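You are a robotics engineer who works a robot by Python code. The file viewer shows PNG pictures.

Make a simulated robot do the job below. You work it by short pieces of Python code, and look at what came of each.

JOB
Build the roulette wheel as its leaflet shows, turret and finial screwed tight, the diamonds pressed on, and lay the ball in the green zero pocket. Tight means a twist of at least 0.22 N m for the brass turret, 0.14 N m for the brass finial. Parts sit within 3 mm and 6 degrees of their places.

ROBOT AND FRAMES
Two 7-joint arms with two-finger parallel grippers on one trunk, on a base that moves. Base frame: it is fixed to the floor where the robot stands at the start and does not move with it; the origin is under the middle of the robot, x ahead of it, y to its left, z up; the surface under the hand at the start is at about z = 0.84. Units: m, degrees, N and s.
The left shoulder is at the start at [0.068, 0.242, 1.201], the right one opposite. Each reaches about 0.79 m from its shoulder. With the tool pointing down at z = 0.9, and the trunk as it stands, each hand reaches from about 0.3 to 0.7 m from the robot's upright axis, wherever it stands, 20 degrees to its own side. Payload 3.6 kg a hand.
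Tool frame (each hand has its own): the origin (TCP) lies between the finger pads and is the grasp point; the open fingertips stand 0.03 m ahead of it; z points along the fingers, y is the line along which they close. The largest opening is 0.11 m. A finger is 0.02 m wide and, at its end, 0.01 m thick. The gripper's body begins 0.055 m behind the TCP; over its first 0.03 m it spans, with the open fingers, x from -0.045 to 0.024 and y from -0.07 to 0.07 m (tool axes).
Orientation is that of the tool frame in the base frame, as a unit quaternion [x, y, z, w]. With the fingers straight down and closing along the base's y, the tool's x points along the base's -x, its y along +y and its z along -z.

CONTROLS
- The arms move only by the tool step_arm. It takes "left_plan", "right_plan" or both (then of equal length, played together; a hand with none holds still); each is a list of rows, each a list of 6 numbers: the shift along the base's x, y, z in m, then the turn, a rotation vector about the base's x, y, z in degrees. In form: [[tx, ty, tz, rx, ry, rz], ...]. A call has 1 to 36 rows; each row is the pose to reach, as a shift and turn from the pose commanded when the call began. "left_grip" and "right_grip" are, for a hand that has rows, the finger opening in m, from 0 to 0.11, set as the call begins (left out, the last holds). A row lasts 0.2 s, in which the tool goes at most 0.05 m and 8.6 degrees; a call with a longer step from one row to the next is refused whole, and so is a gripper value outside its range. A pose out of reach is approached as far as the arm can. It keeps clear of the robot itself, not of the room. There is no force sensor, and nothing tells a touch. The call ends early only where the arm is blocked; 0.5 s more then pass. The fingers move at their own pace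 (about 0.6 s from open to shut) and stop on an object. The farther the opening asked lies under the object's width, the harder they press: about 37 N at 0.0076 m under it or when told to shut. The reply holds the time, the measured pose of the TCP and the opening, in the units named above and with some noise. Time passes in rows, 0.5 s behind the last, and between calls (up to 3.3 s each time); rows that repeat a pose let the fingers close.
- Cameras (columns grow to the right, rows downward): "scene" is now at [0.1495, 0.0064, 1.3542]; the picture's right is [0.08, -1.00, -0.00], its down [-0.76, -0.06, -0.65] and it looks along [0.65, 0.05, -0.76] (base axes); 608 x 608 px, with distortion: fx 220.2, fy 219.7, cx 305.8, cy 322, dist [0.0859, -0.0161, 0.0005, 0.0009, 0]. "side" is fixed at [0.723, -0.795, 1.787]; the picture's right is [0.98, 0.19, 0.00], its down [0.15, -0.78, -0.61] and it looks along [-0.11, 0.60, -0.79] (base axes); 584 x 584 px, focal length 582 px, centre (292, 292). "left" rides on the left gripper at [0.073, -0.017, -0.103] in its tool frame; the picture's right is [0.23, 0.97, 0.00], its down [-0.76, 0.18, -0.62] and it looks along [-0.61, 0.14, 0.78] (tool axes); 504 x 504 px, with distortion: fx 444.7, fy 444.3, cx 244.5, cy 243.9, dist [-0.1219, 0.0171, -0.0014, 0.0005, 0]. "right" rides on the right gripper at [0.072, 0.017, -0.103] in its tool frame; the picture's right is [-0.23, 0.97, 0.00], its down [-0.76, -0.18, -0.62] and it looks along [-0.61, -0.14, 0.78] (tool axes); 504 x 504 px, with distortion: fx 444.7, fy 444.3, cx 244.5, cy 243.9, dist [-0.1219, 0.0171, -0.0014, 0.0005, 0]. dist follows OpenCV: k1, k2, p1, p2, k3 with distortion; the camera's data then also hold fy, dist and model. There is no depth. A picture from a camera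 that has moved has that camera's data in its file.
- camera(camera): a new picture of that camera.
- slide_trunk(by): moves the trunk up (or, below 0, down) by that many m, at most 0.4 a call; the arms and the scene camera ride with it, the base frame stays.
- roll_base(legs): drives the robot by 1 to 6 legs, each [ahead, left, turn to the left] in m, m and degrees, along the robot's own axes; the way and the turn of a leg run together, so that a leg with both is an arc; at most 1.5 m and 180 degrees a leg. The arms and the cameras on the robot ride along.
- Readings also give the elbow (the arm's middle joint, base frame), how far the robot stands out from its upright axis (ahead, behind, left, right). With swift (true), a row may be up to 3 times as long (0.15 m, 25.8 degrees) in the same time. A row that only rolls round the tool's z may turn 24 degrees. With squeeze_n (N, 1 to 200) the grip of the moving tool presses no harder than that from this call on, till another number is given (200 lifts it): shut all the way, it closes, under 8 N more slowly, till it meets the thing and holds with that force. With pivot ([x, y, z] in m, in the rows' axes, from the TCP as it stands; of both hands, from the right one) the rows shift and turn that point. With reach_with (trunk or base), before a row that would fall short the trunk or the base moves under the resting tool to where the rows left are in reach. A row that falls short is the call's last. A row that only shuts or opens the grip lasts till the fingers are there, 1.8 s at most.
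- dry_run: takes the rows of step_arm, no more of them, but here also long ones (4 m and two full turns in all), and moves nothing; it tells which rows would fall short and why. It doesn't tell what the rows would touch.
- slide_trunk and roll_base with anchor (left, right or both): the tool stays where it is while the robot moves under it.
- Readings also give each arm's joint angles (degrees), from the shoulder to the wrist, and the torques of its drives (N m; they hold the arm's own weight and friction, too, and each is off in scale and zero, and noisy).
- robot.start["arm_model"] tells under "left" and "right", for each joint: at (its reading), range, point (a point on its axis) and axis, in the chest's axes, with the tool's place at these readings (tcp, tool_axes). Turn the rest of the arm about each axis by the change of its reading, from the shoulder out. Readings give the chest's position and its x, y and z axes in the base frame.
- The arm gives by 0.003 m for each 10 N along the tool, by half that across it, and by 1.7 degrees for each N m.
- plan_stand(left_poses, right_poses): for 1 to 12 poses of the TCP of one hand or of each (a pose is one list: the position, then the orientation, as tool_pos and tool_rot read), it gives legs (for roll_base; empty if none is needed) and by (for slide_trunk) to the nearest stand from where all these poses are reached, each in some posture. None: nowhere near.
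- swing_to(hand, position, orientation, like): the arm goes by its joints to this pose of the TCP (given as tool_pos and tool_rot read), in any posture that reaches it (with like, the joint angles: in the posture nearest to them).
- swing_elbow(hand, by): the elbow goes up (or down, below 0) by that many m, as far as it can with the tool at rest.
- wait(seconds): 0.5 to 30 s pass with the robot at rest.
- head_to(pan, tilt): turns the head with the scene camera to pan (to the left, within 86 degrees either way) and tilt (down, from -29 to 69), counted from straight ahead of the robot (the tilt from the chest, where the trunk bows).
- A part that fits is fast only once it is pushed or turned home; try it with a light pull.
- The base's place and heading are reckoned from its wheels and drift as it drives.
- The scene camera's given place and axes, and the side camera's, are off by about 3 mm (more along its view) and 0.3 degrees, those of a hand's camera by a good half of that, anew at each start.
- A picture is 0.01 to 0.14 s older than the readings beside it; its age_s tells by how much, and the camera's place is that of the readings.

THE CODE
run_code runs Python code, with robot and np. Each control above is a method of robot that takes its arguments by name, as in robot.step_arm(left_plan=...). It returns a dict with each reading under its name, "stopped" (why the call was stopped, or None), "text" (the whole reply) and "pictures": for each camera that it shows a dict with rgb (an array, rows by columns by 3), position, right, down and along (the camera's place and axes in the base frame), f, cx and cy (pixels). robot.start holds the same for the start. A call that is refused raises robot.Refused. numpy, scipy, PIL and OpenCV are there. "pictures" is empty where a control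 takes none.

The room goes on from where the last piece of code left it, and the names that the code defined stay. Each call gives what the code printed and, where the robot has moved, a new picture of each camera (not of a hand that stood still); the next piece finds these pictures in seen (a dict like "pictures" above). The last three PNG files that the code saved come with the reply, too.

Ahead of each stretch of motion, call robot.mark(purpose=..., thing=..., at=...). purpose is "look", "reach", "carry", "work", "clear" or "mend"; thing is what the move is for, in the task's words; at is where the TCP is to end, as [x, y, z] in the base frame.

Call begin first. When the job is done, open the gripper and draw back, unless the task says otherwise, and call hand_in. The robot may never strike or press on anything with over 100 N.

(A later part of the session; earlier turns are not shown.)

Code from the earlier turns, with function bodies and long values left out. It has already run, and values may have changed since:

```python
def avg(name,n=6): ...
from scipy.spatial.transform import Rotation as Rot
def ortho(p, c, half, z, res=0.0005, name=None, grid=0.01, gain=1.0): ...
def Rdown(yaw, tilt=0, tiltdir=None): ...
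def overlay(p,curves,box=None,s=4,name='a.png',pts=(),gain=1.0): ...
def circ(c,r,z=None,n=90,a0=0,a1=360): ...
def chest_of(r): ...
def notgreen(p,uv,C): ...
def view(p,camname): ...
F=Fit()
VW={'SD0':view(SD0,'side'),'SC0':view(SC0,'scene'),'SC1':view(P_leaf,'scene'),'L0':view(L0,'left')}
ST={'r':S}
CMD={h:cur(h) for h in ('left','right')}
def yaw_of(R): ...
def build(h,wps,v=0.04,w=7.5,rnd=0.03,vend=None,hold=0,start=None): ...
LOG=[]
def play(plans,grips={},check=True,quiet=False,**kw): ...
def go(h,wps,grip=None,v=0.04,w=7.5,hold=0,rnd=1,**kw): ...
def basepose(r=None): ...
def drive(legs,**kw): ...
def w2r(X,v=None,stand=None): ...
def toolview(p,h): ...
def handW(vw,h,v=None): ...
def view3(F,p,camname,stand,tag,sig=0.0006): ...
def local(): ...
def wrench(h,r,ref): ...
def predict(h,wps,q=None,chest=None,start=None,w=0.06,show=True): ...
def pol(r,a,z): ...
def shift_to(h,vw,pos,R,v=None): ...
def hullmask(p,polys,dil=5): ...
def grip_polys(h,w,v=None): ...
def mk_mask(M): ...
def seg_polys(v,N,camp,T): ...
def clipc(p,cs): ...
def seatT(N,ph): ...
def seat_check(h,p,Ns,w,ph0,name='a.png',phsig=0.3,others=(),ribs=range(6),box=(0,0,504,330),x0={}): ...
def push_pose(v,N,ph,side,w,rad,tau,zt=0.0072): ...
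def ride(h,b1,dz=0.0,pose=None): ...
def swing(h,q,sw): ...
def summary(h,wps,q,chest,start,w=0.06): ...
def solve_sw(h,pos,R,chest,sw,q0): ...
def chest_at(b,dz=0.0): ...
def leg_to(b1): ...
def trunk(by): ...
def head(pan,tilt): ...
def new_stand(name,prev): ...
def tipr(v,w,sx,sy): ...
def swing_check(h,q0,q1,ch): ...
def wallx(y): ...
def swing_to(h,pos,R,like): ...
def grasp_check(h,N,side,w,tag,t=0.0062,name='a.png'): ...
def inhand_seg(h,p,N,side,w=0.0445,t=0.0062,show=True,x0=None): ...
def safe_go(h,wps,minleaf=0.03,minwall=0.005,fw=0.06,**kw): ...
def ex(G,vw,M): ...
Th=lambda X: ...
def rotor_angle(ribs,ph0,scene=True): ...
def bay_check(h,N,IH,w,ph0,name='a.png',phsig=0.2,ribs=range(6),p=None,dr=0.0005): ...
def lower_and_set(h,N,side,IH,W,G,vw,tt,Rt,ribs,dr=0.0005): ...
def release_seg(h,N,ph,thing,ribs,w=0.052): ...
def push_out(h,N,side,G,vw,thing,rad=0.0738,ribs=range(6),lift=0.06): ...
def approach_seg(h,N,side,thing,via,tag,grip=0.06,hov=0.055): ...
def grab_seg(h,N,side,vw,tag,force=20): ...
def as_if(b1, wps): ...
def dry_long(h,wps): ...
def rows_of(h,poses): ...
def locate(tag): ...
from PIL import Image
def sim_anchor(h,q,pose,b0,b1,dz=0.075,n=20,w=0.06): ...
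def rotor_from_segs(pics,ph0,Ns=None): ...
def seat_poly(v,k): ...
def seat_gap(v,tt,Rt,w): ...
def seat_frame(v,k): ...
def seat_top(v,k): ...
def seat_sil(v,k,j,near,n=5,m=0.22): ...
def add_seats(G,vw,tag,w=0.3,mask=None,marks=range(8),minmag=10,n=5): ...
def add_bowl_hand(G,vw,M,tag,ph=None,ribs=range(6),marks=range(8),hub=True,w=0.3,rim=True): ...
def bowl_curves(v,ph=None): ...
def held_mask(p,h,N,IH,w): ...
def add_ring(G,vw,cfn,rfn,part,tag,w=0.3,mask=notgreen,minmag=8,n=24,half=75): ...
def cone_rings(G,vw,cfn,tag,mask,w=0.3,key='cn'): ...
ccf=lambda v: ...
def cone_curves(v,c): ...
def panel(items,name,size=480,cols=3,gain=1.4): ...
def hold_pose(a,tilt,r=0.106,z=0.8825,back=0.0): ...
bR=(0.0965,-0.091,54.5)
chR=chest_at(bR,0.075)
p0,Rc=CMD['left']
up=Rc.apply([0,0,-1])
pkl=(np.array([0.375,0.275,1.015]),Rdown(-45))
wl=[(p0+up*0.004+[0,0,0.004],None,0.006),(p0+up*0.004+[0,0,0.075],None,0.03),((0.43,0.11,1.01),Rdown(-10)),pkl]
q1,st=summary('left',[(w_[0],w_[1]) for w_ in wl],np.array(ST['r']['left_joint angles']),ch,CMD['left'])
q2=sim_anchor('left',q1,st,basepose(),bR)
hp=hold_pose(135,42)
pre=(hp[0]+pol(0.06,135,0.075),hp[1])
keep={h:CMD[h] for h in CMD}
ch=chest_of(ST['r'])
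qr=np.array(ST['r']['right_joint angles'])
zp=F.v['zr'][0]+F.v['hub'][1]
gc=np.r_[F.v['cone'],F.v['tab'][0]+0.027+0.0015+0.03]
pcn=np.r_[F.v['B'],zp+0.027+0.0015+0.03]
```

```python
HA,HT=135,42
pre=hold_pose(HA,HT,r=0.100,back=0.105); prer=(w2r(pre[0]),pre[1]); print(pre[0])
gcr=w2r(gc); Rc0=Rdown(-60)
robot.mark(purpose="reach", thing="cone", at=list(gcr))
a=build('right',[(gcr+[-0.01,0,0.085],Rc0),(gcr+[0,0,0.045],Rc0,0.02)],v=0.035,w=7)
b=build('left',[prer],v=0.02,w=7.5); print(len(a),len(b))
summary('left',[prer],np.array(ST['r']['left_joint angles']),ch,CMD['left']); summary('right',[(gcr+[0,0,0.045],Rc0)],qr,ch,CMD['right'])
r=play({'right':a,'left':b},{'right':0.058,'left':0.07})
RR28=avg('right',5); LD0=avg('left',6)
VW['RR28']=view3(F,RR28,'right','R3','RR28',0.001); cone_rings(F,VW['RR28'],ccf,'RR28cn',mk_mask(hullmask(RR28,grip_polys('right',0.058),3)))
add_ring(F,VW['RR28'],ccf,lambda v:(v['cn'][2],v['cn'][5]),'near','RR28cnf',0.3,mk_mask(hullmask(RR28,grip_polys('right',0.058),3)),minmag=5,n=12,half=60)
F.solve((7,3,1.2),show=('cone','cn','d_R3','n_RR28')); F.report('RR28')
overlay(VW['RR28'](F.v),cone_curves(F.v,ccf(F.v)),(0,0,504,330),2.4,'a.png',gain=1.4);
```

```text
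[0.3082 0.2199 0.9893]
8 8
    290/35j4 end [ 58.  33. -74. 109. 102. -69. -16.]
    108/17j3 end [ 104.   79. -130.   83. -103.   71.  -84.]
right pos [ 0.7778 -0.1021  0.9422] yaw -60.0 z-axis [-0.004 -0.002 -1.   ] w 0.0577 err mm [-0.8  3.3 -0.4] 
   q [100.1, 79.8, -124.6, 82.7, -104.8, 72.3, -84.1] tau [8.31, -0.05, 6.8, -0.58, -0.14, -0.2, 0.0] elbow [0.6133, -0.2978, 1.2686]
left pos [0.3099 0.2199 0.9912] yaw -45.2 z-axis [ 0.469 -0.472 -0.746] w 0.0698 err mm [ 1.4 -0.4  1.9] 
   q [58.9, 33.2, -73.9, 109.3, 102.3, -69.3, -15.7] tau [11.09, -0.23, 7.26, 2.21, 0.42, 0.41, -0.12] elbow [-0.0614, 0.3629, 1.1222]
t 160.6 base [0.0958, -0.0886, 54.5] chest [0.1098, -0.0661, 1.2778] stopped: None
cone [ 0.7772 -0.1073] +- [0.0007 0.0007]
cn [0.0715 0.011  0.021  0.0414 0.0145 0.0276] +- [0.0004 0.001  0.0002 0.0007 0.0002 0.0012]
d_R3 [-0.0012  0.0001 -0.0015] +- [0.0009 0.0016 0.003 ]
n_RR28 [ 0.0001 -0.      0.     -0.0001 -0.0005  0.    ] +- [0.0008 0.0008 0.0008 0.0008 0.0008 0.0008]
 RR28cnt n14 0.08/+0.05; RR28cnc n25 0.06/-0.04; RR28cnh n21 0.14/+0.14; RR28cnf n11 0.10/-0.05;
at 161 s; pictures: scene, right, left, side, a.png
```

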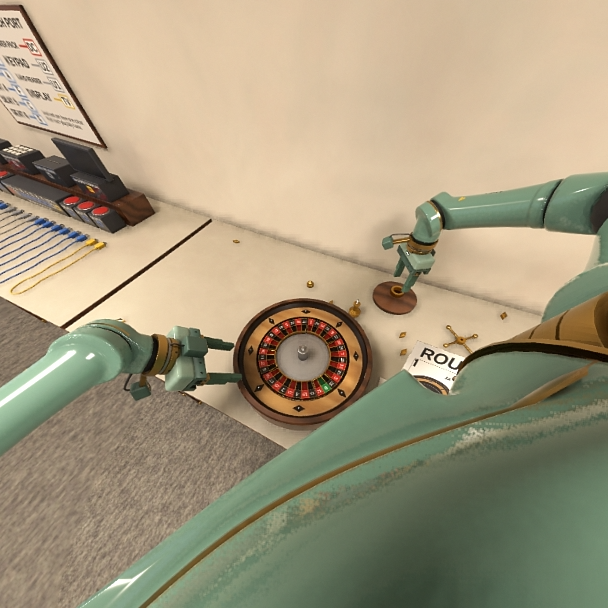

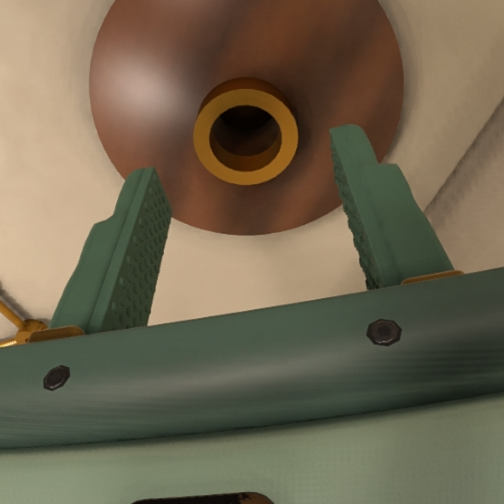

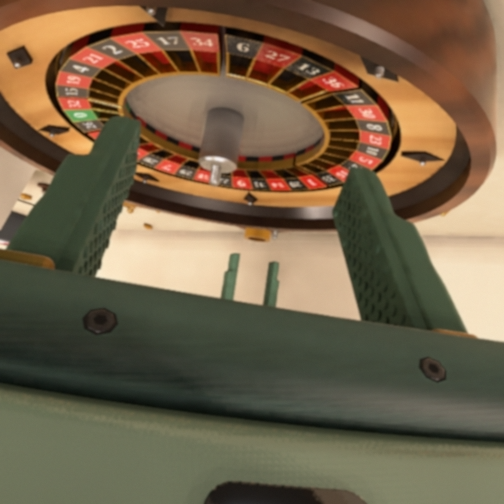

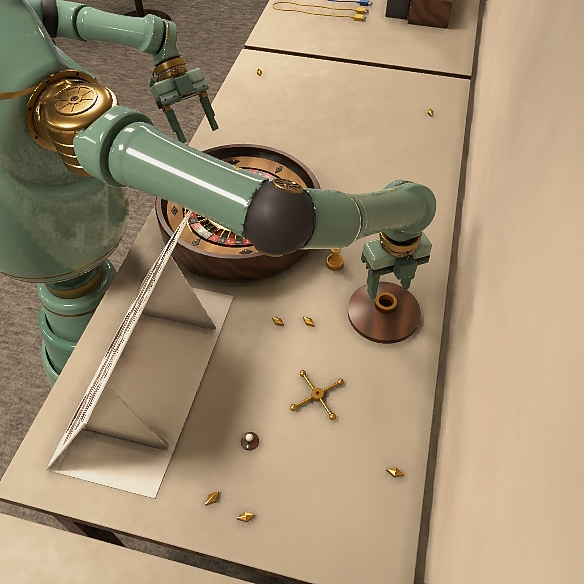

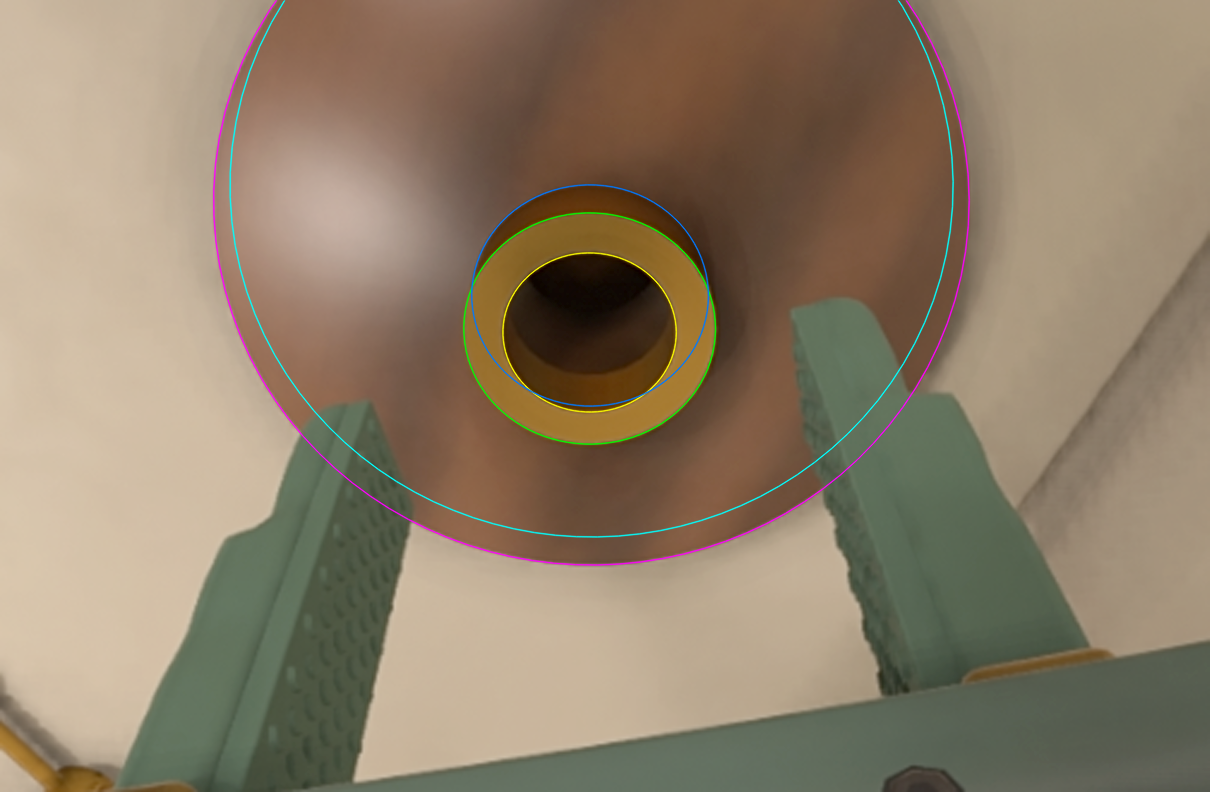

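```python
h='right'
gc=np.r_[F.v['cone'],F.v['tab'][0]+0.0276+0.0015+0.03]
pc,Rc=shift_to(h,VW['RR28'],gc,Rc0)
r=safe_go(h,[(pc+[0,0,0.02],Rc,0.02),(pc,None,0.011)])
RR29=avg(h,4); VW['RR29']=view3(F,RR29,h,'R3','RR29',0.001); m=mk_mask(hullmask(RR29,grip_polys(h,0.058),3)); cone_rings(F,VW['RR29'],ccf,'RR29cn',m)
F.solve((6,3,1.2),show=('cone','cn','n_RR29')); F.report('RR29')
gc=np.r_[F.v['cone'],F.v['tab'][0]+0.0276+0.0015+0.03]; t_,R_=handW(VW['RR29'],h); miss=R_.inv().apply(gc-t_); print('miss',miss*1e3,np.degrees((Rc0*R_.inv()).as_rotvec()))
assert np.abs(miss).max()<0.003
pc,Rc=shift_to(h,VW['RR29'],gc,Rc0)
r=play({h:[(pc,Rc)]*4},{h:0.0},squeeze_n=30); W=r[h+'_gripper_width']
```

```text
model: leaf 0.107 wall 0.046 low 0.115 margin 21 j3 [  93.   76. -126.   78.  -99.   63.  -83.]
right pos [ 0.7799 -0.1096  0.899 ] yaw -60.0 z-axis [ 0.005  0.004 -1.   ] w 0.0577 err mm [ 1.1 -1.7  0.2] 
   q [92.1, 76.6, -124.6, 78.5, -99.2, 62.6, -82.6] tau [8.54, 1.65, 5.93, -0.88, -0.11, -0.11, -0.01] elbow [0.6156, -0.2854, 1.2569]
t 161.8 base [0.0958, -0.0886, 54.6] chest [0.1098, -0.066, 1.2778] stopped: None
cone [ 0.7773 -0.1073] +- [0.0007 0.0007]
cn [0.0716 0.0107 0.021  0.0413 0.0145 0.0274] +- [0.0003 0.0009 0.0001 0.0007 0.0001 0.0012]
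n_RR29 [-0.0001 -0.     -0.     -0.0004  0.0006 -0.    ] +- [0.0008 0.0008 0.0008 0.0007 0.0006 0.0007]
 RR29cnt n13 0.07/-0.04; RR29cnc n25 0.15/-0.09; RR29cnh n21 0.10/+0.08;
miss [2.2674 0.7011 0.6902] [-0.2078  0.2457  0.0616]
right pos [ 0.7795 -0.1062  0.8981] yaw -60.0 z-axis [-0.003 -0.001 -1.   ] w 0.0416 err mm [ 1.2 -0.6 -0. ] 
   q [91.8, 75.9, -124.5, 77.8, -98.6, 62.9, -82.9] tau [8.42, 1.99, 5.41, -0.5, 0.01, -0.01, -0.02] elbow [0.6158, -0.2792, 1.258]
t 162.8 base [0.0958, -0.0886, 54.6] chest [0.1097, -0.066, 1.2778] stopped: None
at 163 s; pictures: scene, right, side
```

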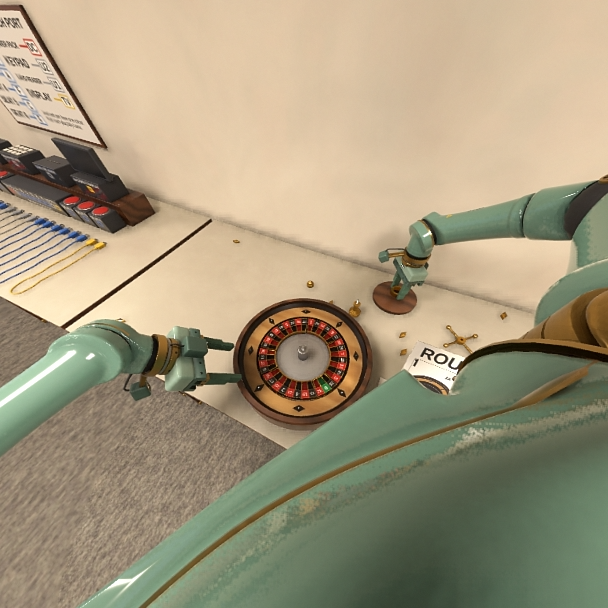

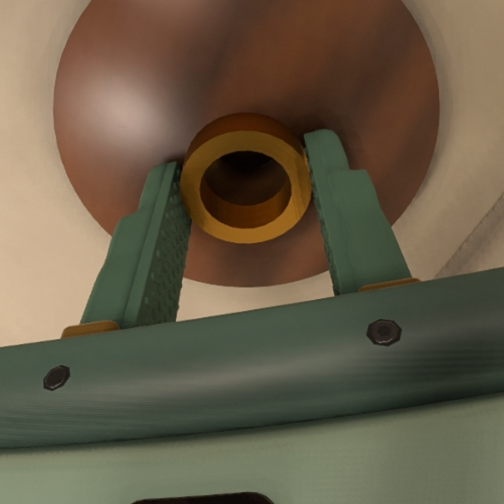

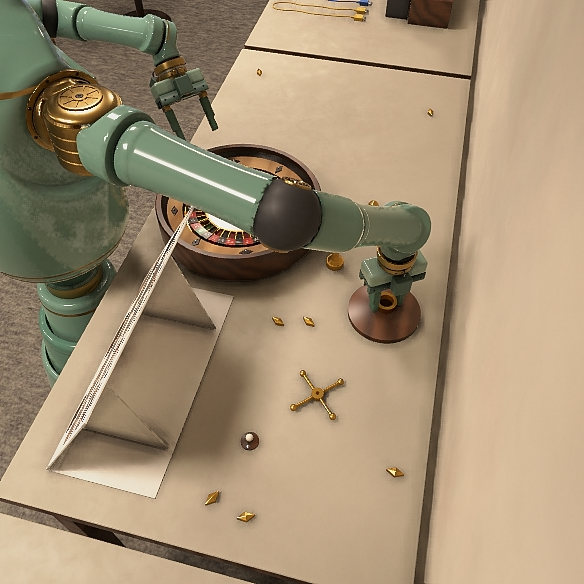

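```python
def ring3(T,v,r,hh,a0=0,a1=360,n=48): return T(v,circ([0,0,0],r,hh,n=n,a0=a0,a1=a1))
def add_ringT(G,vw,T,rfn,part,tag,w=0.3,mask=notgreen,minmag=8,n=24,half=75):
    """T(v,X): part frame (z up along its axis) -> view's frame"""
    E=T(G.v,np.r_[np.zeros((1,3)),np.eye(3)]); cp=(E[1:]-E[0])@(vw(G.v)['position']-E[0]); d=np.degrees(np.arctan2(cp[1],cp[0]))
    a0,a1,nn={'near':(d-half,d+half,n),'far':(d+180-half,d+180+half,n),'all':(0,360*(1-1/(2*n)),2*n)}[part]
    G.edge(vw,lambda v:(lambda r:ring3(T,v,r[0],r[1],a0,a1,nn))(rfn(v)),w=w,minmag=minmag,mask=mask,tag=tag)
R_TD=Rdown(0).inv()
def held_T(G,name,depth,x0=None,sig=(0.003,0.0005,0.002,0.02,0.03),zc=0.024):
    """part's base lies 'depth' ahead of the TCP"""
    G.par(name,np.zeros(5) if x0 is None else x0,list(sig),mean=np.zeros(5)); c=np.array([0,0,zc])
    def pose(v): Rr=Rot.from_rotvec(np.r_[v[name][3:5],0]); return Rr.apply([0,0,depth-zc])+c+v[name][:3],Rr*R_TD
    def T(v,X): tt,RR=pose(v); return tt+RR.apply(X)
    return T,pose
def cone_edges(G,vw,T,tag,m,w=0.3,bottom=False):
    add_ringT(G,vw,T,lambda v:(v['cn'][0],v['cn'][1]),'far',tag+'t',w,m,half=105,n=36)
    add_ringT(G,vw,T,lambda v:(v['cn'][2],v['cn'][3]),'all',tag+'c',w,m,n=14)
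    add_ringT(G,vw,T,lambda v:(v['cn'][4],v['cn'][3]),'all',tag+'h',w,m,n=12)
    if bottom: add_ringT(G,vw,T,lambda v:(v['cn'][0],0),'near',tag+'b',w,m)
def inhand_cone(p,x0=None):
    G=local(); tv=toolview(p,'right'); T,pose=held_T(G,'ih',0.059,x0); cone_edges(G,tv,T,'ih',mk_mask(hullmask(p,grip_polys('right',W),3)))
    G.solve((6,2.5,1.2),show=False); print('in hand mm',(G.v['ih'][:3]*1e3).round(2),'deg',np.degrees(G.v['ih'][3:]).round(2),'sd',(G.sd['ih'][:3]*1e3).round(2),np.degrees(G.sd['ih'][3:]).round(2)); G.report()
    return pose(G.v),G.v['ih'].copy()
IH,ih=inhand_cone(avg('right',4))
def tool_for(IH,base,yaw):
    """tool pose that stands the held part upright with its base centre at 'base'"""
    Rp=Rot.from_euler('z',yaw,degrees=True); Rt=Rp*IH[1].inv(); return np.asarray(base)-Rt.apply(IH[0]),Rt
zp=F.v['zr'][0]+F.v['hub'][1]
tt,Rt=tool_for(IH,np.r_[F.v['B'],zp],-120); print(tt,yaw_of(Rt))
robot.mark(purpose="carry", thing="cone", at=list(w2r(tt)))
p0=CMD[h][0]; hov=w2r(tt)+[0,0,0.062]
wr=[(p0+[0,0,0.01],None,0.008),(p0+[-0.005,0.003,0.10],None,0.04),((0.66,-0.02,1.02),Rdown(-85)),(hov+[0.03,-0.015,0.025],Rt),(hov,Rt,0.015)]
r=safe_go(h,wr,v=0.04,w=7,fw=0.045)
RR30=avg(h,5); LD1=avg('left',6); IH,ih=inhand_cone(RR30,ih)
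```

```text
in hand mm [ 0.24 -0.06 -0.03] deg [-0.08 -0.06] sd [0.23 0.13 0.34] [0.2  0.23]
 iht n24 0.08/-0.00; ihc n19 0.10/-0.10; ihh n25 0.10/+0.09;
[0.4377 0.0901 0.9296] -120.00004263431354
model: leaf 0.107 wall 0.046 low 0.117 margin 15 j4 [  94.   46. -110.  127. -128.   88.   52.]
right pos [0.4397 0.0924 0.9913] yaw -120.2 z-axis [ 0.002 -0.003 -1.   ] w 0.0 err mm [ 1.1  1.8 -0.3] 
   q [92.1, 46.5, -107.5, 127.3, -130.1, 90.6, 50.8] tau [10.82, 1.27, 7.03, 1.18, -0.03, -0.12, -0.05] elbow [0.6259, -0.1161, 1.2566]
t 166.6 base [0.0958, -0.0886, 54.6] chest [0.1097, -0.0658, 1.2779] stopped: None
in hand mm [-0.01 -0.05 -0.18] deg [-0.56 -0.53] sd [0.58 0.34 0.86] [0.47 0.6 ]
 iht n6 0.56/-0.12; ihc n2 0.31/+0.31; ihh n2 0.57/-0.20;
at 167 s; pictures: scene, right, side
```

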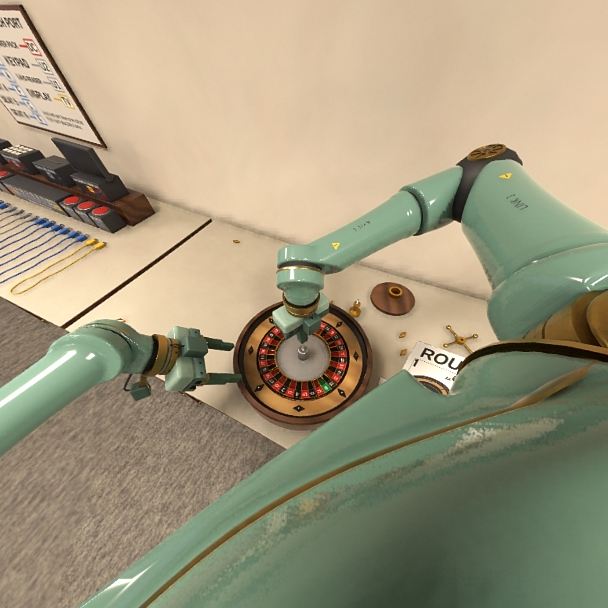

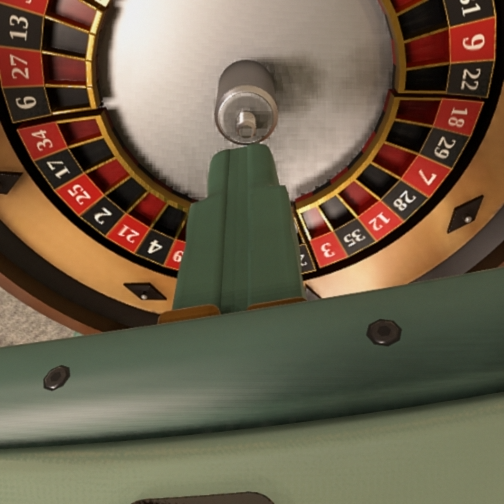

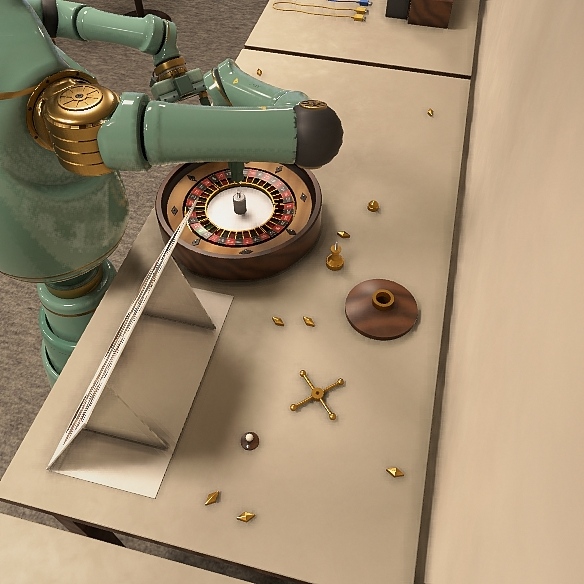

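```python
SD8=avg('side',10); VW['SD8']=view(SD8,'side')
G=local(); G.par('c2',F.v['cone']+[-0.007,0.008],[0.02,0.02]); cone_rings(G,VW['SD8'],lambda v:np.r_[v['c2'],v['tab'][0]],'c',notgreen); G.solve((5,3,1.2),show=('c2',)); G.report(); print(G.v['c2']-F.v['cone'])
a=ortho(VW['SD6'](F.v),F.v['cone'],0.085,0.857,res=0.0003,grid=0,gain=1.3); b=ortho(VW['SD8'](F.v),G.v['c2'],0.085,0.857,res=0.0003,grid=0,gain=1.3)
Image.fromarray(np.hstack([a,b])).save('m.png')
for L_ in LOG[-4:]: print(L_['t'],L_['right_gripper_width'],L_['right_joint torques'],L_['right_tool_pos']); 
print(LOG[-1]['text']); print(LOG[-2]['text'][-500:])
```

```text
c2 [ 0.7709 -0.1012] +- [0.0006 0.0006]
 cb n23 0.10/-0.02; ct n25 0.12/-0.02; cc n25 0.09/+0.00; ch n21 0.11/-0.04;
[-0.0063  0.006 ]
160.6 0.0577 [8.31, -0.05, 6.8, -0.58, -0.14, -0.2, 0.0] [0.7778, -0.1021, 0.9422]
161.8 0.0577 [8.54, 1.65, 5.93, -0.88, -0.11, -0.11, -0.01] [0.7799, -0.1096, 0.899]
162.8 0.0416 [8.42, 1.99, 5.41, -0.5, 0.01, -0.01, -0.02] [0.7795, -0.1062, 0.8981]
166.6 0.0 [10.82, 1.27, 7.03, 1.18, -0.03, -0.12, -0.05] [0.4397, 0.0924, 0.9913]
t: 166.6
left_tool_pos: [0.3086, 0.2209, 0.9906]
left_tool_rot: [0.359, 0.863, -0.138, 0.328]
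left_gripper_width: 0.0698
left_joint angles: [58.9, 33.3, -74.0, 109.2, 102.3, -69.3, -15.8]
left_joint torques: [11.32, 0.11, 7.3, 2.66, 0.34, 0.44, -0.05]
left_elbow: [-0.0614, 0.3629, 1.1222]
right_tool_pos: [0.4397, 0.0924, 0.9913]
right_tool_rot: [0.867, 0.499, 0.0, 0.002]
right_gripper_width: 0.0
right_joint angles: [92.1, 46.5, -107.5, 127.3, -130.1, 90.6, 50.8]
right_joint torques: [10.82, 1.27, 7.03, 1.18, -0.03, -0.12, -0.05]
right_elbow: [0.6259, -0.1161, 1.2566]
right joints allow a turn about the tool's z of: [150.0, -240.0]
trunk travel left (down, up): [-0.392, 0.371]
robot x, y, heading: [0.0958, -0.0886, 54.6]
stands out: [0.453, 0.325, 0.457, 0.518]
chest position: [0.1097, -0.0658, 1.2779]
chest axes: [[0.5754, 0.8141, -0.0782], [-0.8167, 0.5771, 0.0], [0.0452, 0.0639, 0.9969]]
head pan, tilt: [-32.1, 55.1]
9, -124.5, 77.8, -98.6, 62.9, -82.9]
right_joint torques: [8.42, 1.99, 5.41, -0.5, 0.01, -0.01, -0.02]
right_elbow: [0.6158, -0.2792, 1.258]
right joints allow a turn about the tool's z of: [250.0, -90.0]
trunk travel left (down, up): [-0.392, 0.371]
robot x, y, heading: [0.0958, -0.0886, 54.6]
stands out: [0.453, 0.325, 0.457, 0.624]
chest position: [0.1097, -0.066, 1.2778]
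chest axes: [[0.5754, 0.8142, -0.0781], [-0.8167, 0.5771, 0.0001], [0.0452, 0.0638, 0.9969]]
head pan, tilt: [-32.1, 55.1]
at 167 s; pictures: m.png
```

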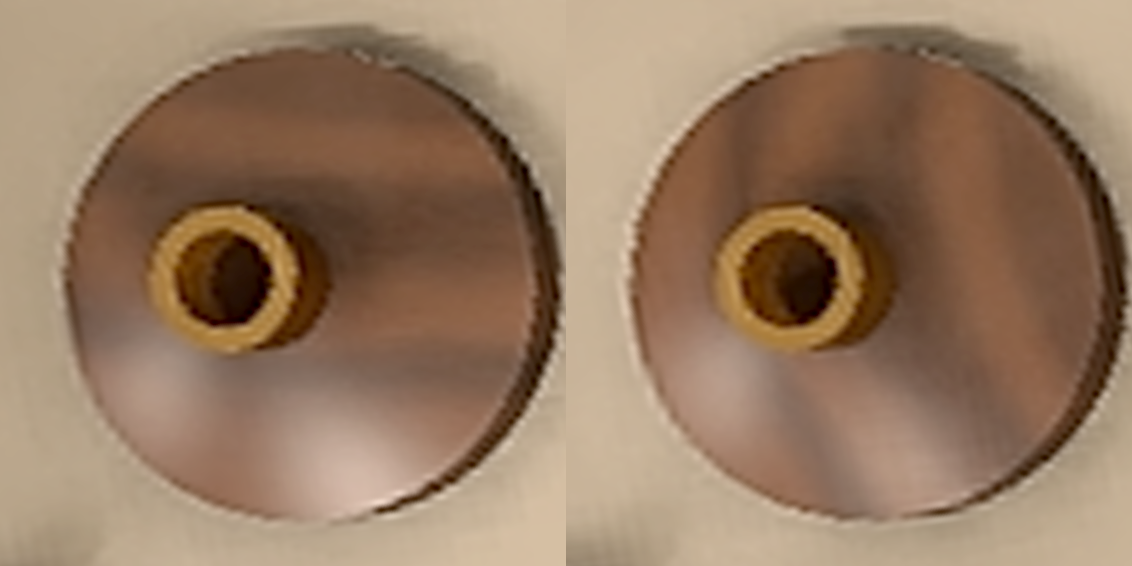

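```python
MISHAPS=['cone slipped out of the right hand early in its first lift and fell back on the table, upright, 9 mm off']
# the old cone observations belong to its old place
F.par('cone0',F.v['cone'].copy(),[0.005,0.005]); F.obs=[o for o in F.obs if 'cone' not in o['dep']]
F.prior['cn']=(F.v['cn'].copy(),np.array([0.0003,0.0009,0.0001,0.0007,0.0001,0.001]))
F.v['cone']=G.v['c2'].copy(); F.prior['cone']=(G.v['c2'].copy(),np.array([0.002,0.002]))
gc=np.r_[F.v['cone'],F.v['tab'][0]+0.0274+0.001+0.03]; gcr=w2r(gc); Rc0=Rdown(-75)
robot.mark(purpose="mend", thing="cone", at=list(gcr))
r=safe_go(h,[((0.52,0.045,1.005),Rdown(-110)),((0.70,-0.06,0.995),Rdown(-82)),(gcr+[-0.004,0.002,0.06],Rc0,0.03),(gcr+[0,0,0.028],Rc0,0.014)],grip=0.056,v=0.045,w=7,squeeze_n=200)
RR31=avg(h,5); VW['RR31']=view3(F,RR31,h,'R3','RR31',0.001); m=mk_mask(hullmask(RR31,grip_polys(h,0.056),3)); cone_rings(F,VW['RR31'],ccf,'RR31cn',m)
F.solve((8,4,2,1.2),show=('cone','cn','n_RR31')); F.report('RR31')
overlay(VW['RR31'](F.v),cone_curves(F.v,ccf(F.v)),(0,0,504,330),2.4,'a.png',gain=1.4);
for L_ in LOG[:14]: print(L_['t'],L_['left_gripper_width'],L_['left_tool_pos'])
```

```text
model: leaf 0.109 wall 0.049 low 0.142 margin 16 j4 [  95.   79. -122.   82. -104.   69.  -67.]
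right pos [ 0.7729 -0.0978  0.9262] yaw -75.0 z-axis [ 0.    -0.003 -1.   ] w 0.0564 err mm [0.6 2.1 0.7] 
   q [90.3, 78.8, -116.8, 82.4, -105.7, 69.8, -66.7] tau [8.63, 2.42, 6.42, -0.28, -0.17, -0.15, 0.01] elbow [0.6161, -0.2902, 1.2619]
t 169.9 base [0.0958, -0.0886, 54.6] chest [0.1096, -0.0648, 1.2813] stopped: None
cone [ 0.7718 -0.1017] +- [0.0013 0.0016]
cn [0.0716 0.0108 0.021  0.0414 0.0145 0.0274] +- [0.0003 0.0006 0.0001 0.0006 0.0001 0.001 ]
n_RR31 [ 0.     -0.     -0.     -0.0002 -0.0003  0.0001] +- [0.0008 0.0008 0.0008 0.0009 0.0009 0.0008]
 RR31cnt n14 0.04/+0.01; RR31cnc n23 0.13/-0.04; RR31cnh n21 0.11/+0.05;
3.0 0.1101 [0.3305, 0.1113, 1.2064]
6.4 0.1101 [0.4065, 0.1453, 1.2057]
9.7 0.0601 [0.6853, 0.2942, 0.9656]
11.4 0.0601 [0.7014, 0.301, 0.8718]
12.7 0.0372 [0.7014, 0.3007, 0.8715]
15.6 0.0372 [0.4347, 0.0919, 0.9926]
17.0 0.0372 [0.438, 0.0905, 0.9387]
18.8 0.0372 [0.4367, 0.0912, 0.917]
20.1 0.0372 [0.4358, 0.0916, 0.8863]
22.0 0.0584 [0.4375, 0.0919, 0.9014]
25.3 0.0584 [0.6379, 0.5044, 0.9891]
26.9 0.0506 [0.6529, 0.5004, 0.8858]
27.8 0.0277 [0.6527, 0.5027, 0.8854]
32.1 0.0277 [0.4361, 0.0915, 0.9628]
at 170 s; pictures: scene, right, side, a.png
```

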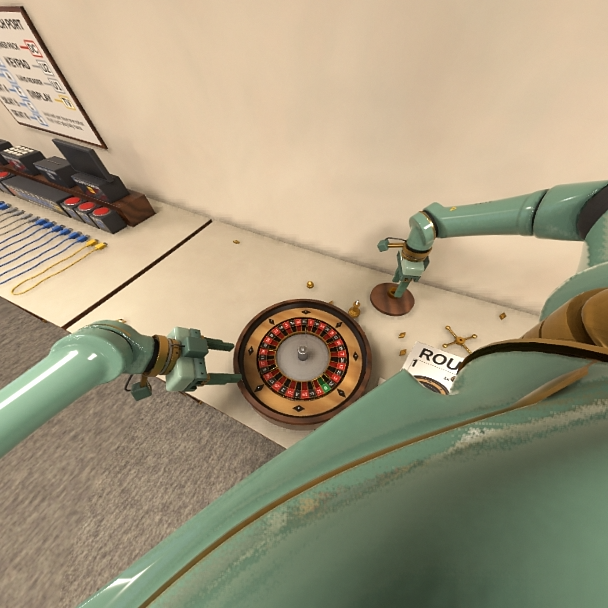

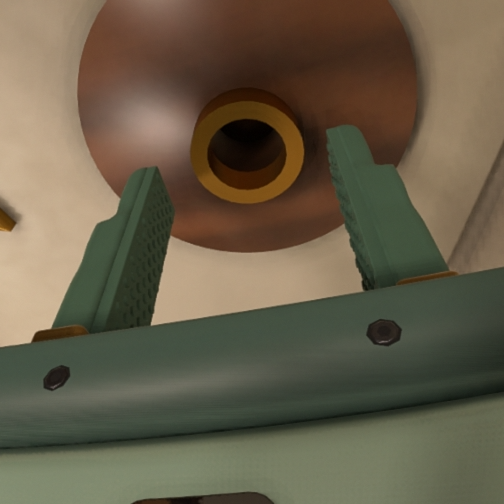

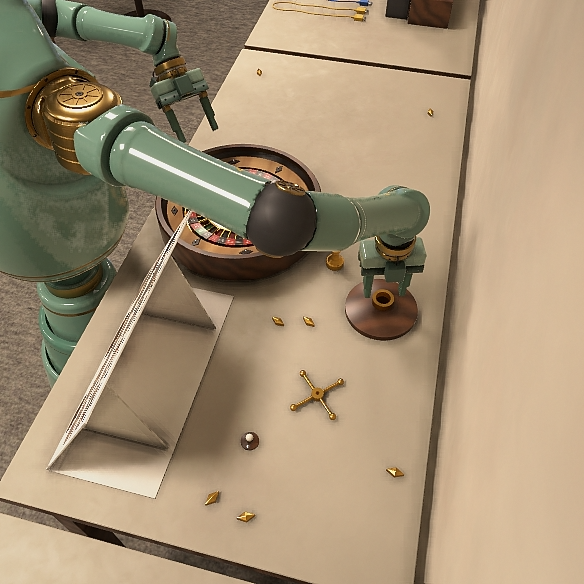

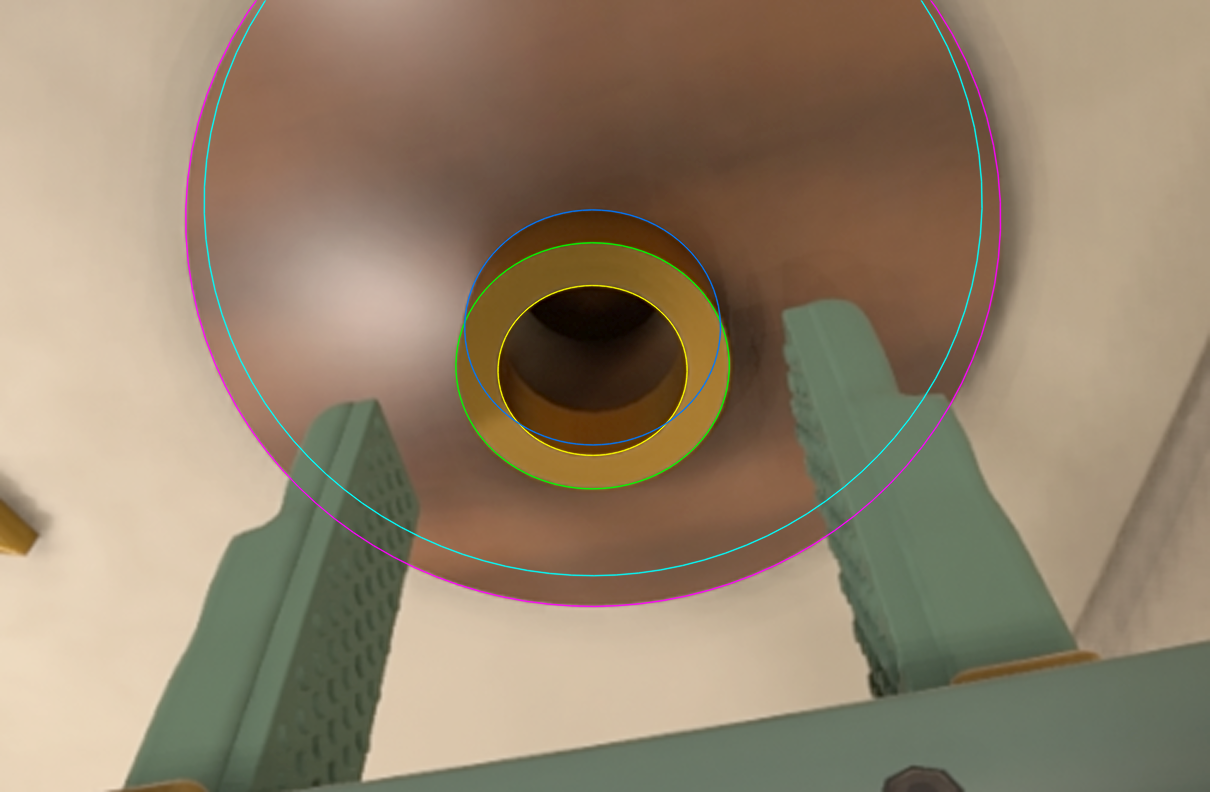

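```python
gc=np.r_[F.v['cone'],F.v['tab'][0]+0.0274+0.0007+0.03]
pc,Rc=shift_to(h,VW['RR31'],gc,Rc0)
r=safe_go(h,[(pc+[0,0,0.012],Rc,0.012),(pc,None,0.008)]); r_open=r
RR32=avg(h,4); G=local(); vw=view3(G,RR32,h,'R3','x',0.001); cone_rings(G,vw,ccf,'c',mk_mask(hullmask(RR32,grip_polys(h,0.056),3))); G.solve((6,3,1.2),show=False); G.report()
t_,R_=handW(vw,h,G.v); miss=R_.inv().apply(gc-t_); print('miss',miss*1e3)
assert np.abs(miss).max()<0.003
pc,Rc=shift_to(h,vw,gc,Rc0,G.v)
r=play({h:[(pc,Rc)]*3},{h:0.0},squeeze_n=200); W=r[h+'_gripper_width']; r_grip=r
IH,ih=inhand_cone(avg(h,4))
r=go(h,[(pc+[0,0,0.007],None,0.004)]); print(wrench(h,r,r_grip))
RR33=avg(h,4); IH,ih=inhand_cone(RR33,ih)
```

```text
model: leaf 0.108 wall 0.049 low 0.114 margin 30 j3 [  86.   76. -117.   79. -102.   64.  -66.]
right pos [ 0.7736 -0.1     0.8967] yaw -75.0 z-axis [ 0.    -0.003 -1.   ] w 0.0564 err mm [ 1.   1.  -0.8] 
   q [85.4, 76.0, -116.9, 78.6, -102.0, 64.3, -66.2] tau [8.68, 2.94, 6.03, -0.8, -0.13, -0.16, 0.03] elbow [0.6137, -0.2831, 1.2522]
t 171.1 base [0.0958, -0.0886, 54.6] chest [0.1096, -0.0648, 1.2813] stopped: None
 ct n13 0.21/+0.21; cc n21 0.11/-0.02; ch n21 0.16/+0.11;
miss [-0.1314 -1.2286  0.0251]
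right pos [ 0.7723 -0.1006  0.8974] yaw -74.9 z-axis [ 0.    -0.003 -1.   ] w 0.0412 err mm [ 0.9  0.8 -0.1] 
   q [85.6, 76.2, -116.9, 79.1, -102.4, 64.4, -66.0] tau [8.51, 2.72, 6.08, -1.35, 0.03, -0.01, -0.09] elbow [0.617, -0.2826, 1.252]
t 172.1 base [0.0958, -0.0886, 54.6] chest [0.1095, -0.0648, 1.2813] stopped: None
in hand mm [-0.07 -0.12 -0.37] deg [-0.05  0.08] sd [0.3  0.14 0.45] [0.25 0.24]
 iht n20 0.06/+0.02; ihc n17 0.11/-0.11; ihh n25 0.07/+0.05;
right pos [ 0.7728 -0.0995  0.9039] yaw -75.0 z-axis [ 0.    -0.003 -1.   ] w 0.0412 err mm [ 1.4  1.9 -0.6] 
   q [86.5, 76.8, -116.6, 79.8, -103.2, 65.7, -66.2] tau [9.35, 3.27, 6.74, -0.93, -0.15, -0.05, -0.06] elbow [0.6152, -0.2852, 1.2527]
t 173.4 base [0.0958, -0.0886, 54.6] chest [0.1098, -0.0648, 1.2813] stopped: None
[-0.3  0.2 -2.5]
in hand mm [-0.05 -0.12 -0.4 ] deg [-0.05  0.1 ] sd [0.3  0.14 0.45] [0.25 0.24]
 iht n20 0.06/-0.00; ihc n16 0.10/-0.10; ihh n25 0.08/+0.08;
at 173 s; pictures: scene, right, side
```

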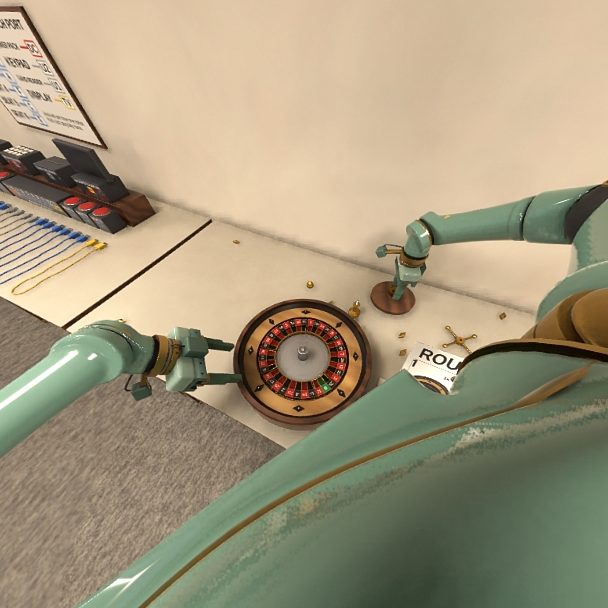

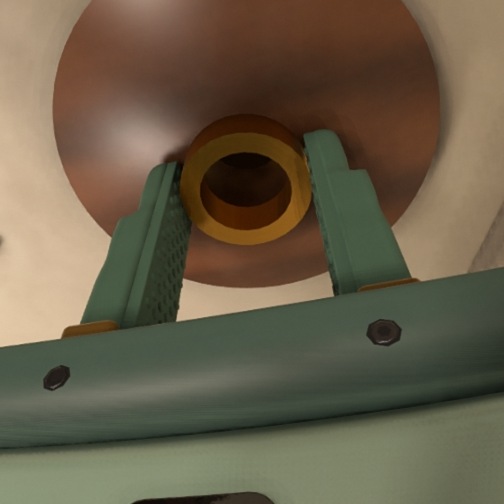

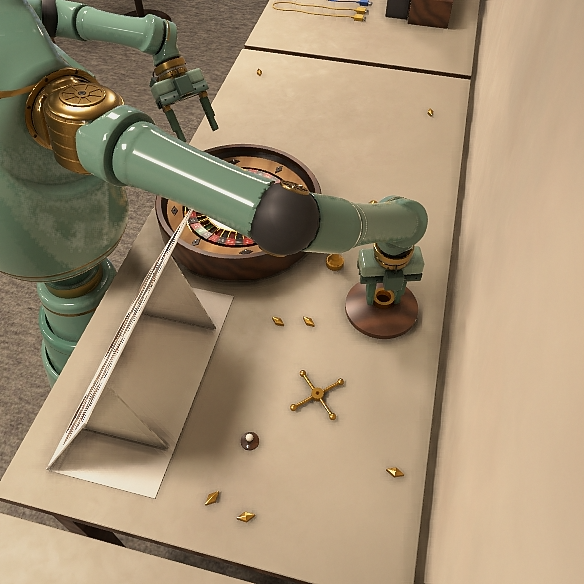

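```python
tt,Rt=tool_for(IH,np.r_[F.v['B'],zp],-110)
robot.mark(purpose="carry", thing="cone", at=list(w2r(tt)))
p0=CMD[h][0]; hov=w2r(tt)+[0,0,0.062]
wr1=[(p0+[-0.01,0,0.03],None,0.015),((0.70,-0.10,0.975),Rdown(-82),0.025),((0.655,-0.085,0.992),Rdown(-88),0.02)]
wr2=[((0.57,-0.02,1.0),Rdown(-98)),(hov+[0.03,-0.025,0.012],Rt),(hov,Rt,0.015)]
summary(h,[(w_[0],w_[1]) for w_ in wr1+wr2],np.array(ST['r']['right_joint angles']),chest_of(ST['r']),CMD[h])
r=safe_go(h,wr1,v=0.025,w=5,fw=0.045)
assert r[h+'_gripper_width']>0.04
RR34=avg(h,4); IH,ih=inhand_cone(RR34,ih)
```

```text
110/30j3 112/31j3 114/27j4 104/15j4 106/13j4 108/15j4 end [  90.   47. -106.  127. -131.   92.   40.]
model: leaf 0.109 wall 0.052 low 0.125 margin 27 j4 [  98.   91. -112.  117. -124.   87.  -36.]
right pos [ 0.6557 -0.0846  0.9917] yaw -87.7 z-axis [ 0.004  0.001 -1.   ] w 0.0412 err mm [ 0.7  0.4 -0.3] 
   q [95.9, 91.4, -109.5, 117.2, -124.5, 87.9, -36.0] tau [5.93, 0.13, 7.57, 0.7, 0.0, -0.25, -0.08] elbow [0.5866, -0.3524, 1.2666]
t 175.7 base [0.0958, -0.0886, 54.5] chest [0.111, -0.0648, 1.2786] stopped: None
in hand mm [-0.02 -0.1  -0.36] deg [0.02 0.09] sd [0.31 0.15 0.45] [0.22 0.26]
 iht n21 0.05/-0.01; ihc n11 0.17/-0.17; ihh n13 0.20/+0.20;
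at 176 s; pictures: scene, right, side
```

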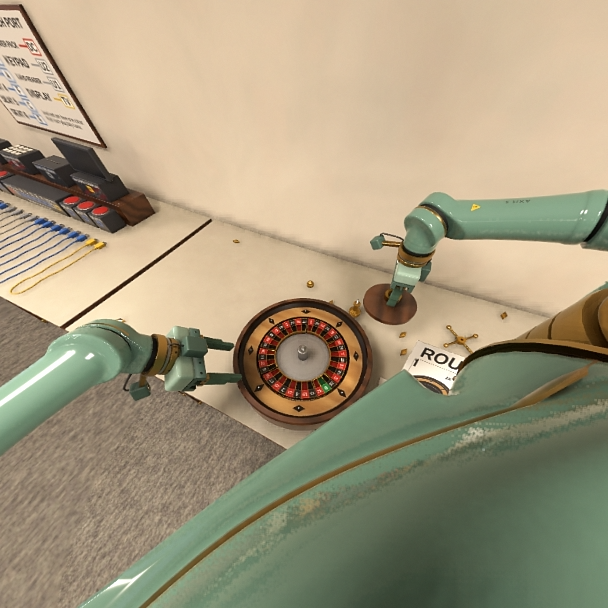

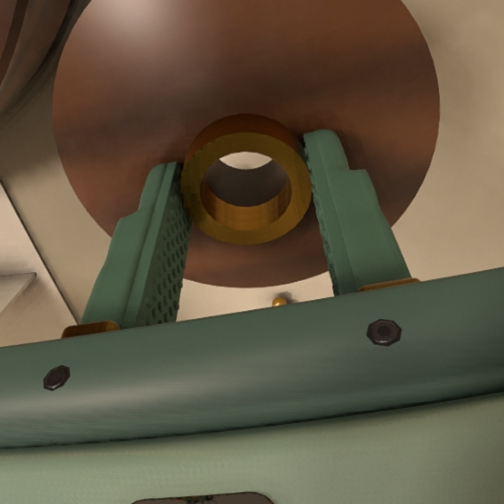

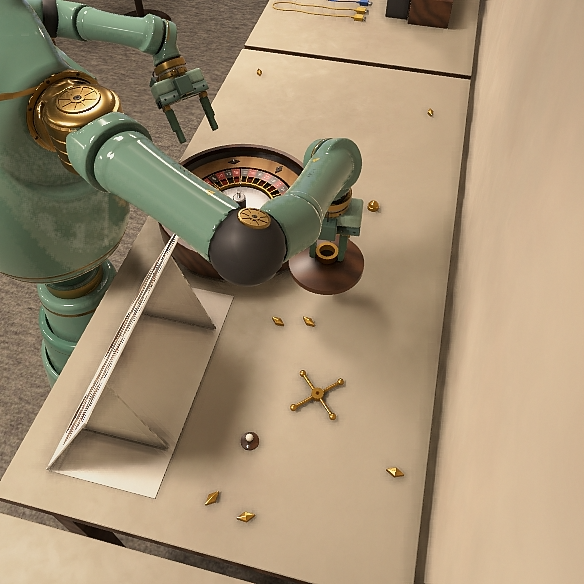

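```python
r=safe_go(h,wr2,v=0.03,w=5,fw=0.045)
assert r[h+'_gripper_width']>0.04
RR35=avg(h,5); LD2=avg('left',6); IH,ih=inhand_cone(RR35,ih)
VW['RR30']=view3(F,RR30,'right','R3','RR30',0.001); VW['LD0']=view3(F,LD0,'left','R3','LD0',0.001); VW['LD1']=view3(F,LD1,'left','R3','LD1',0.001)
add_bowl_hand(F,VW['RR30'],hullmask(RR30,grip_polys('right',0.0),4),'RR30',None,hub=True)
def add_bowl_side(G,vw,M,tag,w=0.3):
    m=mk_mask(M)
    add_ring(G,vw,lambda v:np.r_[v['B'],0],lambda v:v['ap_in'],'all',tag+'in',w,m,minmag=12,n=60)
    add_ring(G,vw,lambda v:np.r_[v['B'],0],lambda v:v['ap_out'],'far',tag+'out',w,m,minmag=12,n=60,half=110)
    add_seats(G,vw,tag+'mk',w,m)
ML=hullmask(LD0,grip_polys('left',0.07),4)
add_bowl_side(F,VW['LD0'],ML,'LD0')
F.solve((6,3,1.2),show=('B','hub','zr','n_RR30','n_LD0','d_R3')); F.report('RR30'); F.report('LD0')
v=F.v; c=np.r_[v['B'],0.91]; cs=[circ(c,v['hub'][0],v['zr'][0]+v['hub'][1]),circ(c,v['hub'][0],v['zr'][0]+v['hub'][2]),circ(c,0.004,v['zr'][0]+v['hub'][3])]
panel([(VW['RR30'](v),cs,c-[0,0,0.01],0.035),(VW['LD0'](v),cs,c-[0,0,0.01],0.04)],'m.png',size=660,cols=2)
overlay(VW['LD0'](v),clipc(VW['LD0'](v),bowl_curves(v)),(0,0,504,300),2.6,'b.png');
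```

```text
model: leaf 0.104 wall 0.175 low 0.207 margin 13 j4 [  89.   47. -104.  127. -132.   94.   39.]
right pos [0.4378 0.092  0.991 ] yaw -110.0 z-axis [ 0.003 -0.005 -1.   ] w 0.0412 err mm [-0.9  1.  -0.3] 
   q [88.6, 47.2, -102.7, 127.5, -132.4, 95.0, 38.1] tau [11.56, 1.58, 7.16, 1.6, -0.13, -0.19, -0.04] elbow [0.6273, -0.1221, 1.2437]
t 178.7 base [0.0958, -0.0886, 54.6] chest [0.1107, -0.0658, 1.2744] stopped: None
in hand mm [-0.04 -0.12 -0.32] deg [0.   0.03] sd [0.24 0.13 0.36] [0.21 0.25]
 iht n22 0.13/+0.03; ihc n16 0.22/-0.17; ihh n24 0.16/+0.03;
B [0.4376 0.0904] +- [0.0005 0.0005]
hub [0.014  0.0043 0.044  0.057 ] +- [0.0003 0.0008 0.005  0.0009]
zr [0.8666] +- [0.0009]
d_R3 [-0.002   0.0015 -0.0044] +- [0.0008 0.0011 0.0021]
n_RR30 [-0.0002  0.      0.      0.      0.0006 -0.0001] +- [0.0008 0.0008 0.0008 0.0007 0.0006 0.0006]
n_LD0 [ 0.0001  0.0001  0.0001  0.0007 -0.0005 -0.0005] +- [0.0007 0.0008 0.0007 0.0007 0.0005 0.0007]
 RR30in n80 0.08/+0.05; RR30out n39 0.23/-0.23; RR30hub n14 0.18/+0.04; RR30mk n34 0.15/+0.13;
 LD0in n98 0.14/-0.03; LD0out n37 0.31/-0.02; LD0mk n101 0.23/-0.18;
at 179 s; pictures: scene, right, side, m.png, b.png
```

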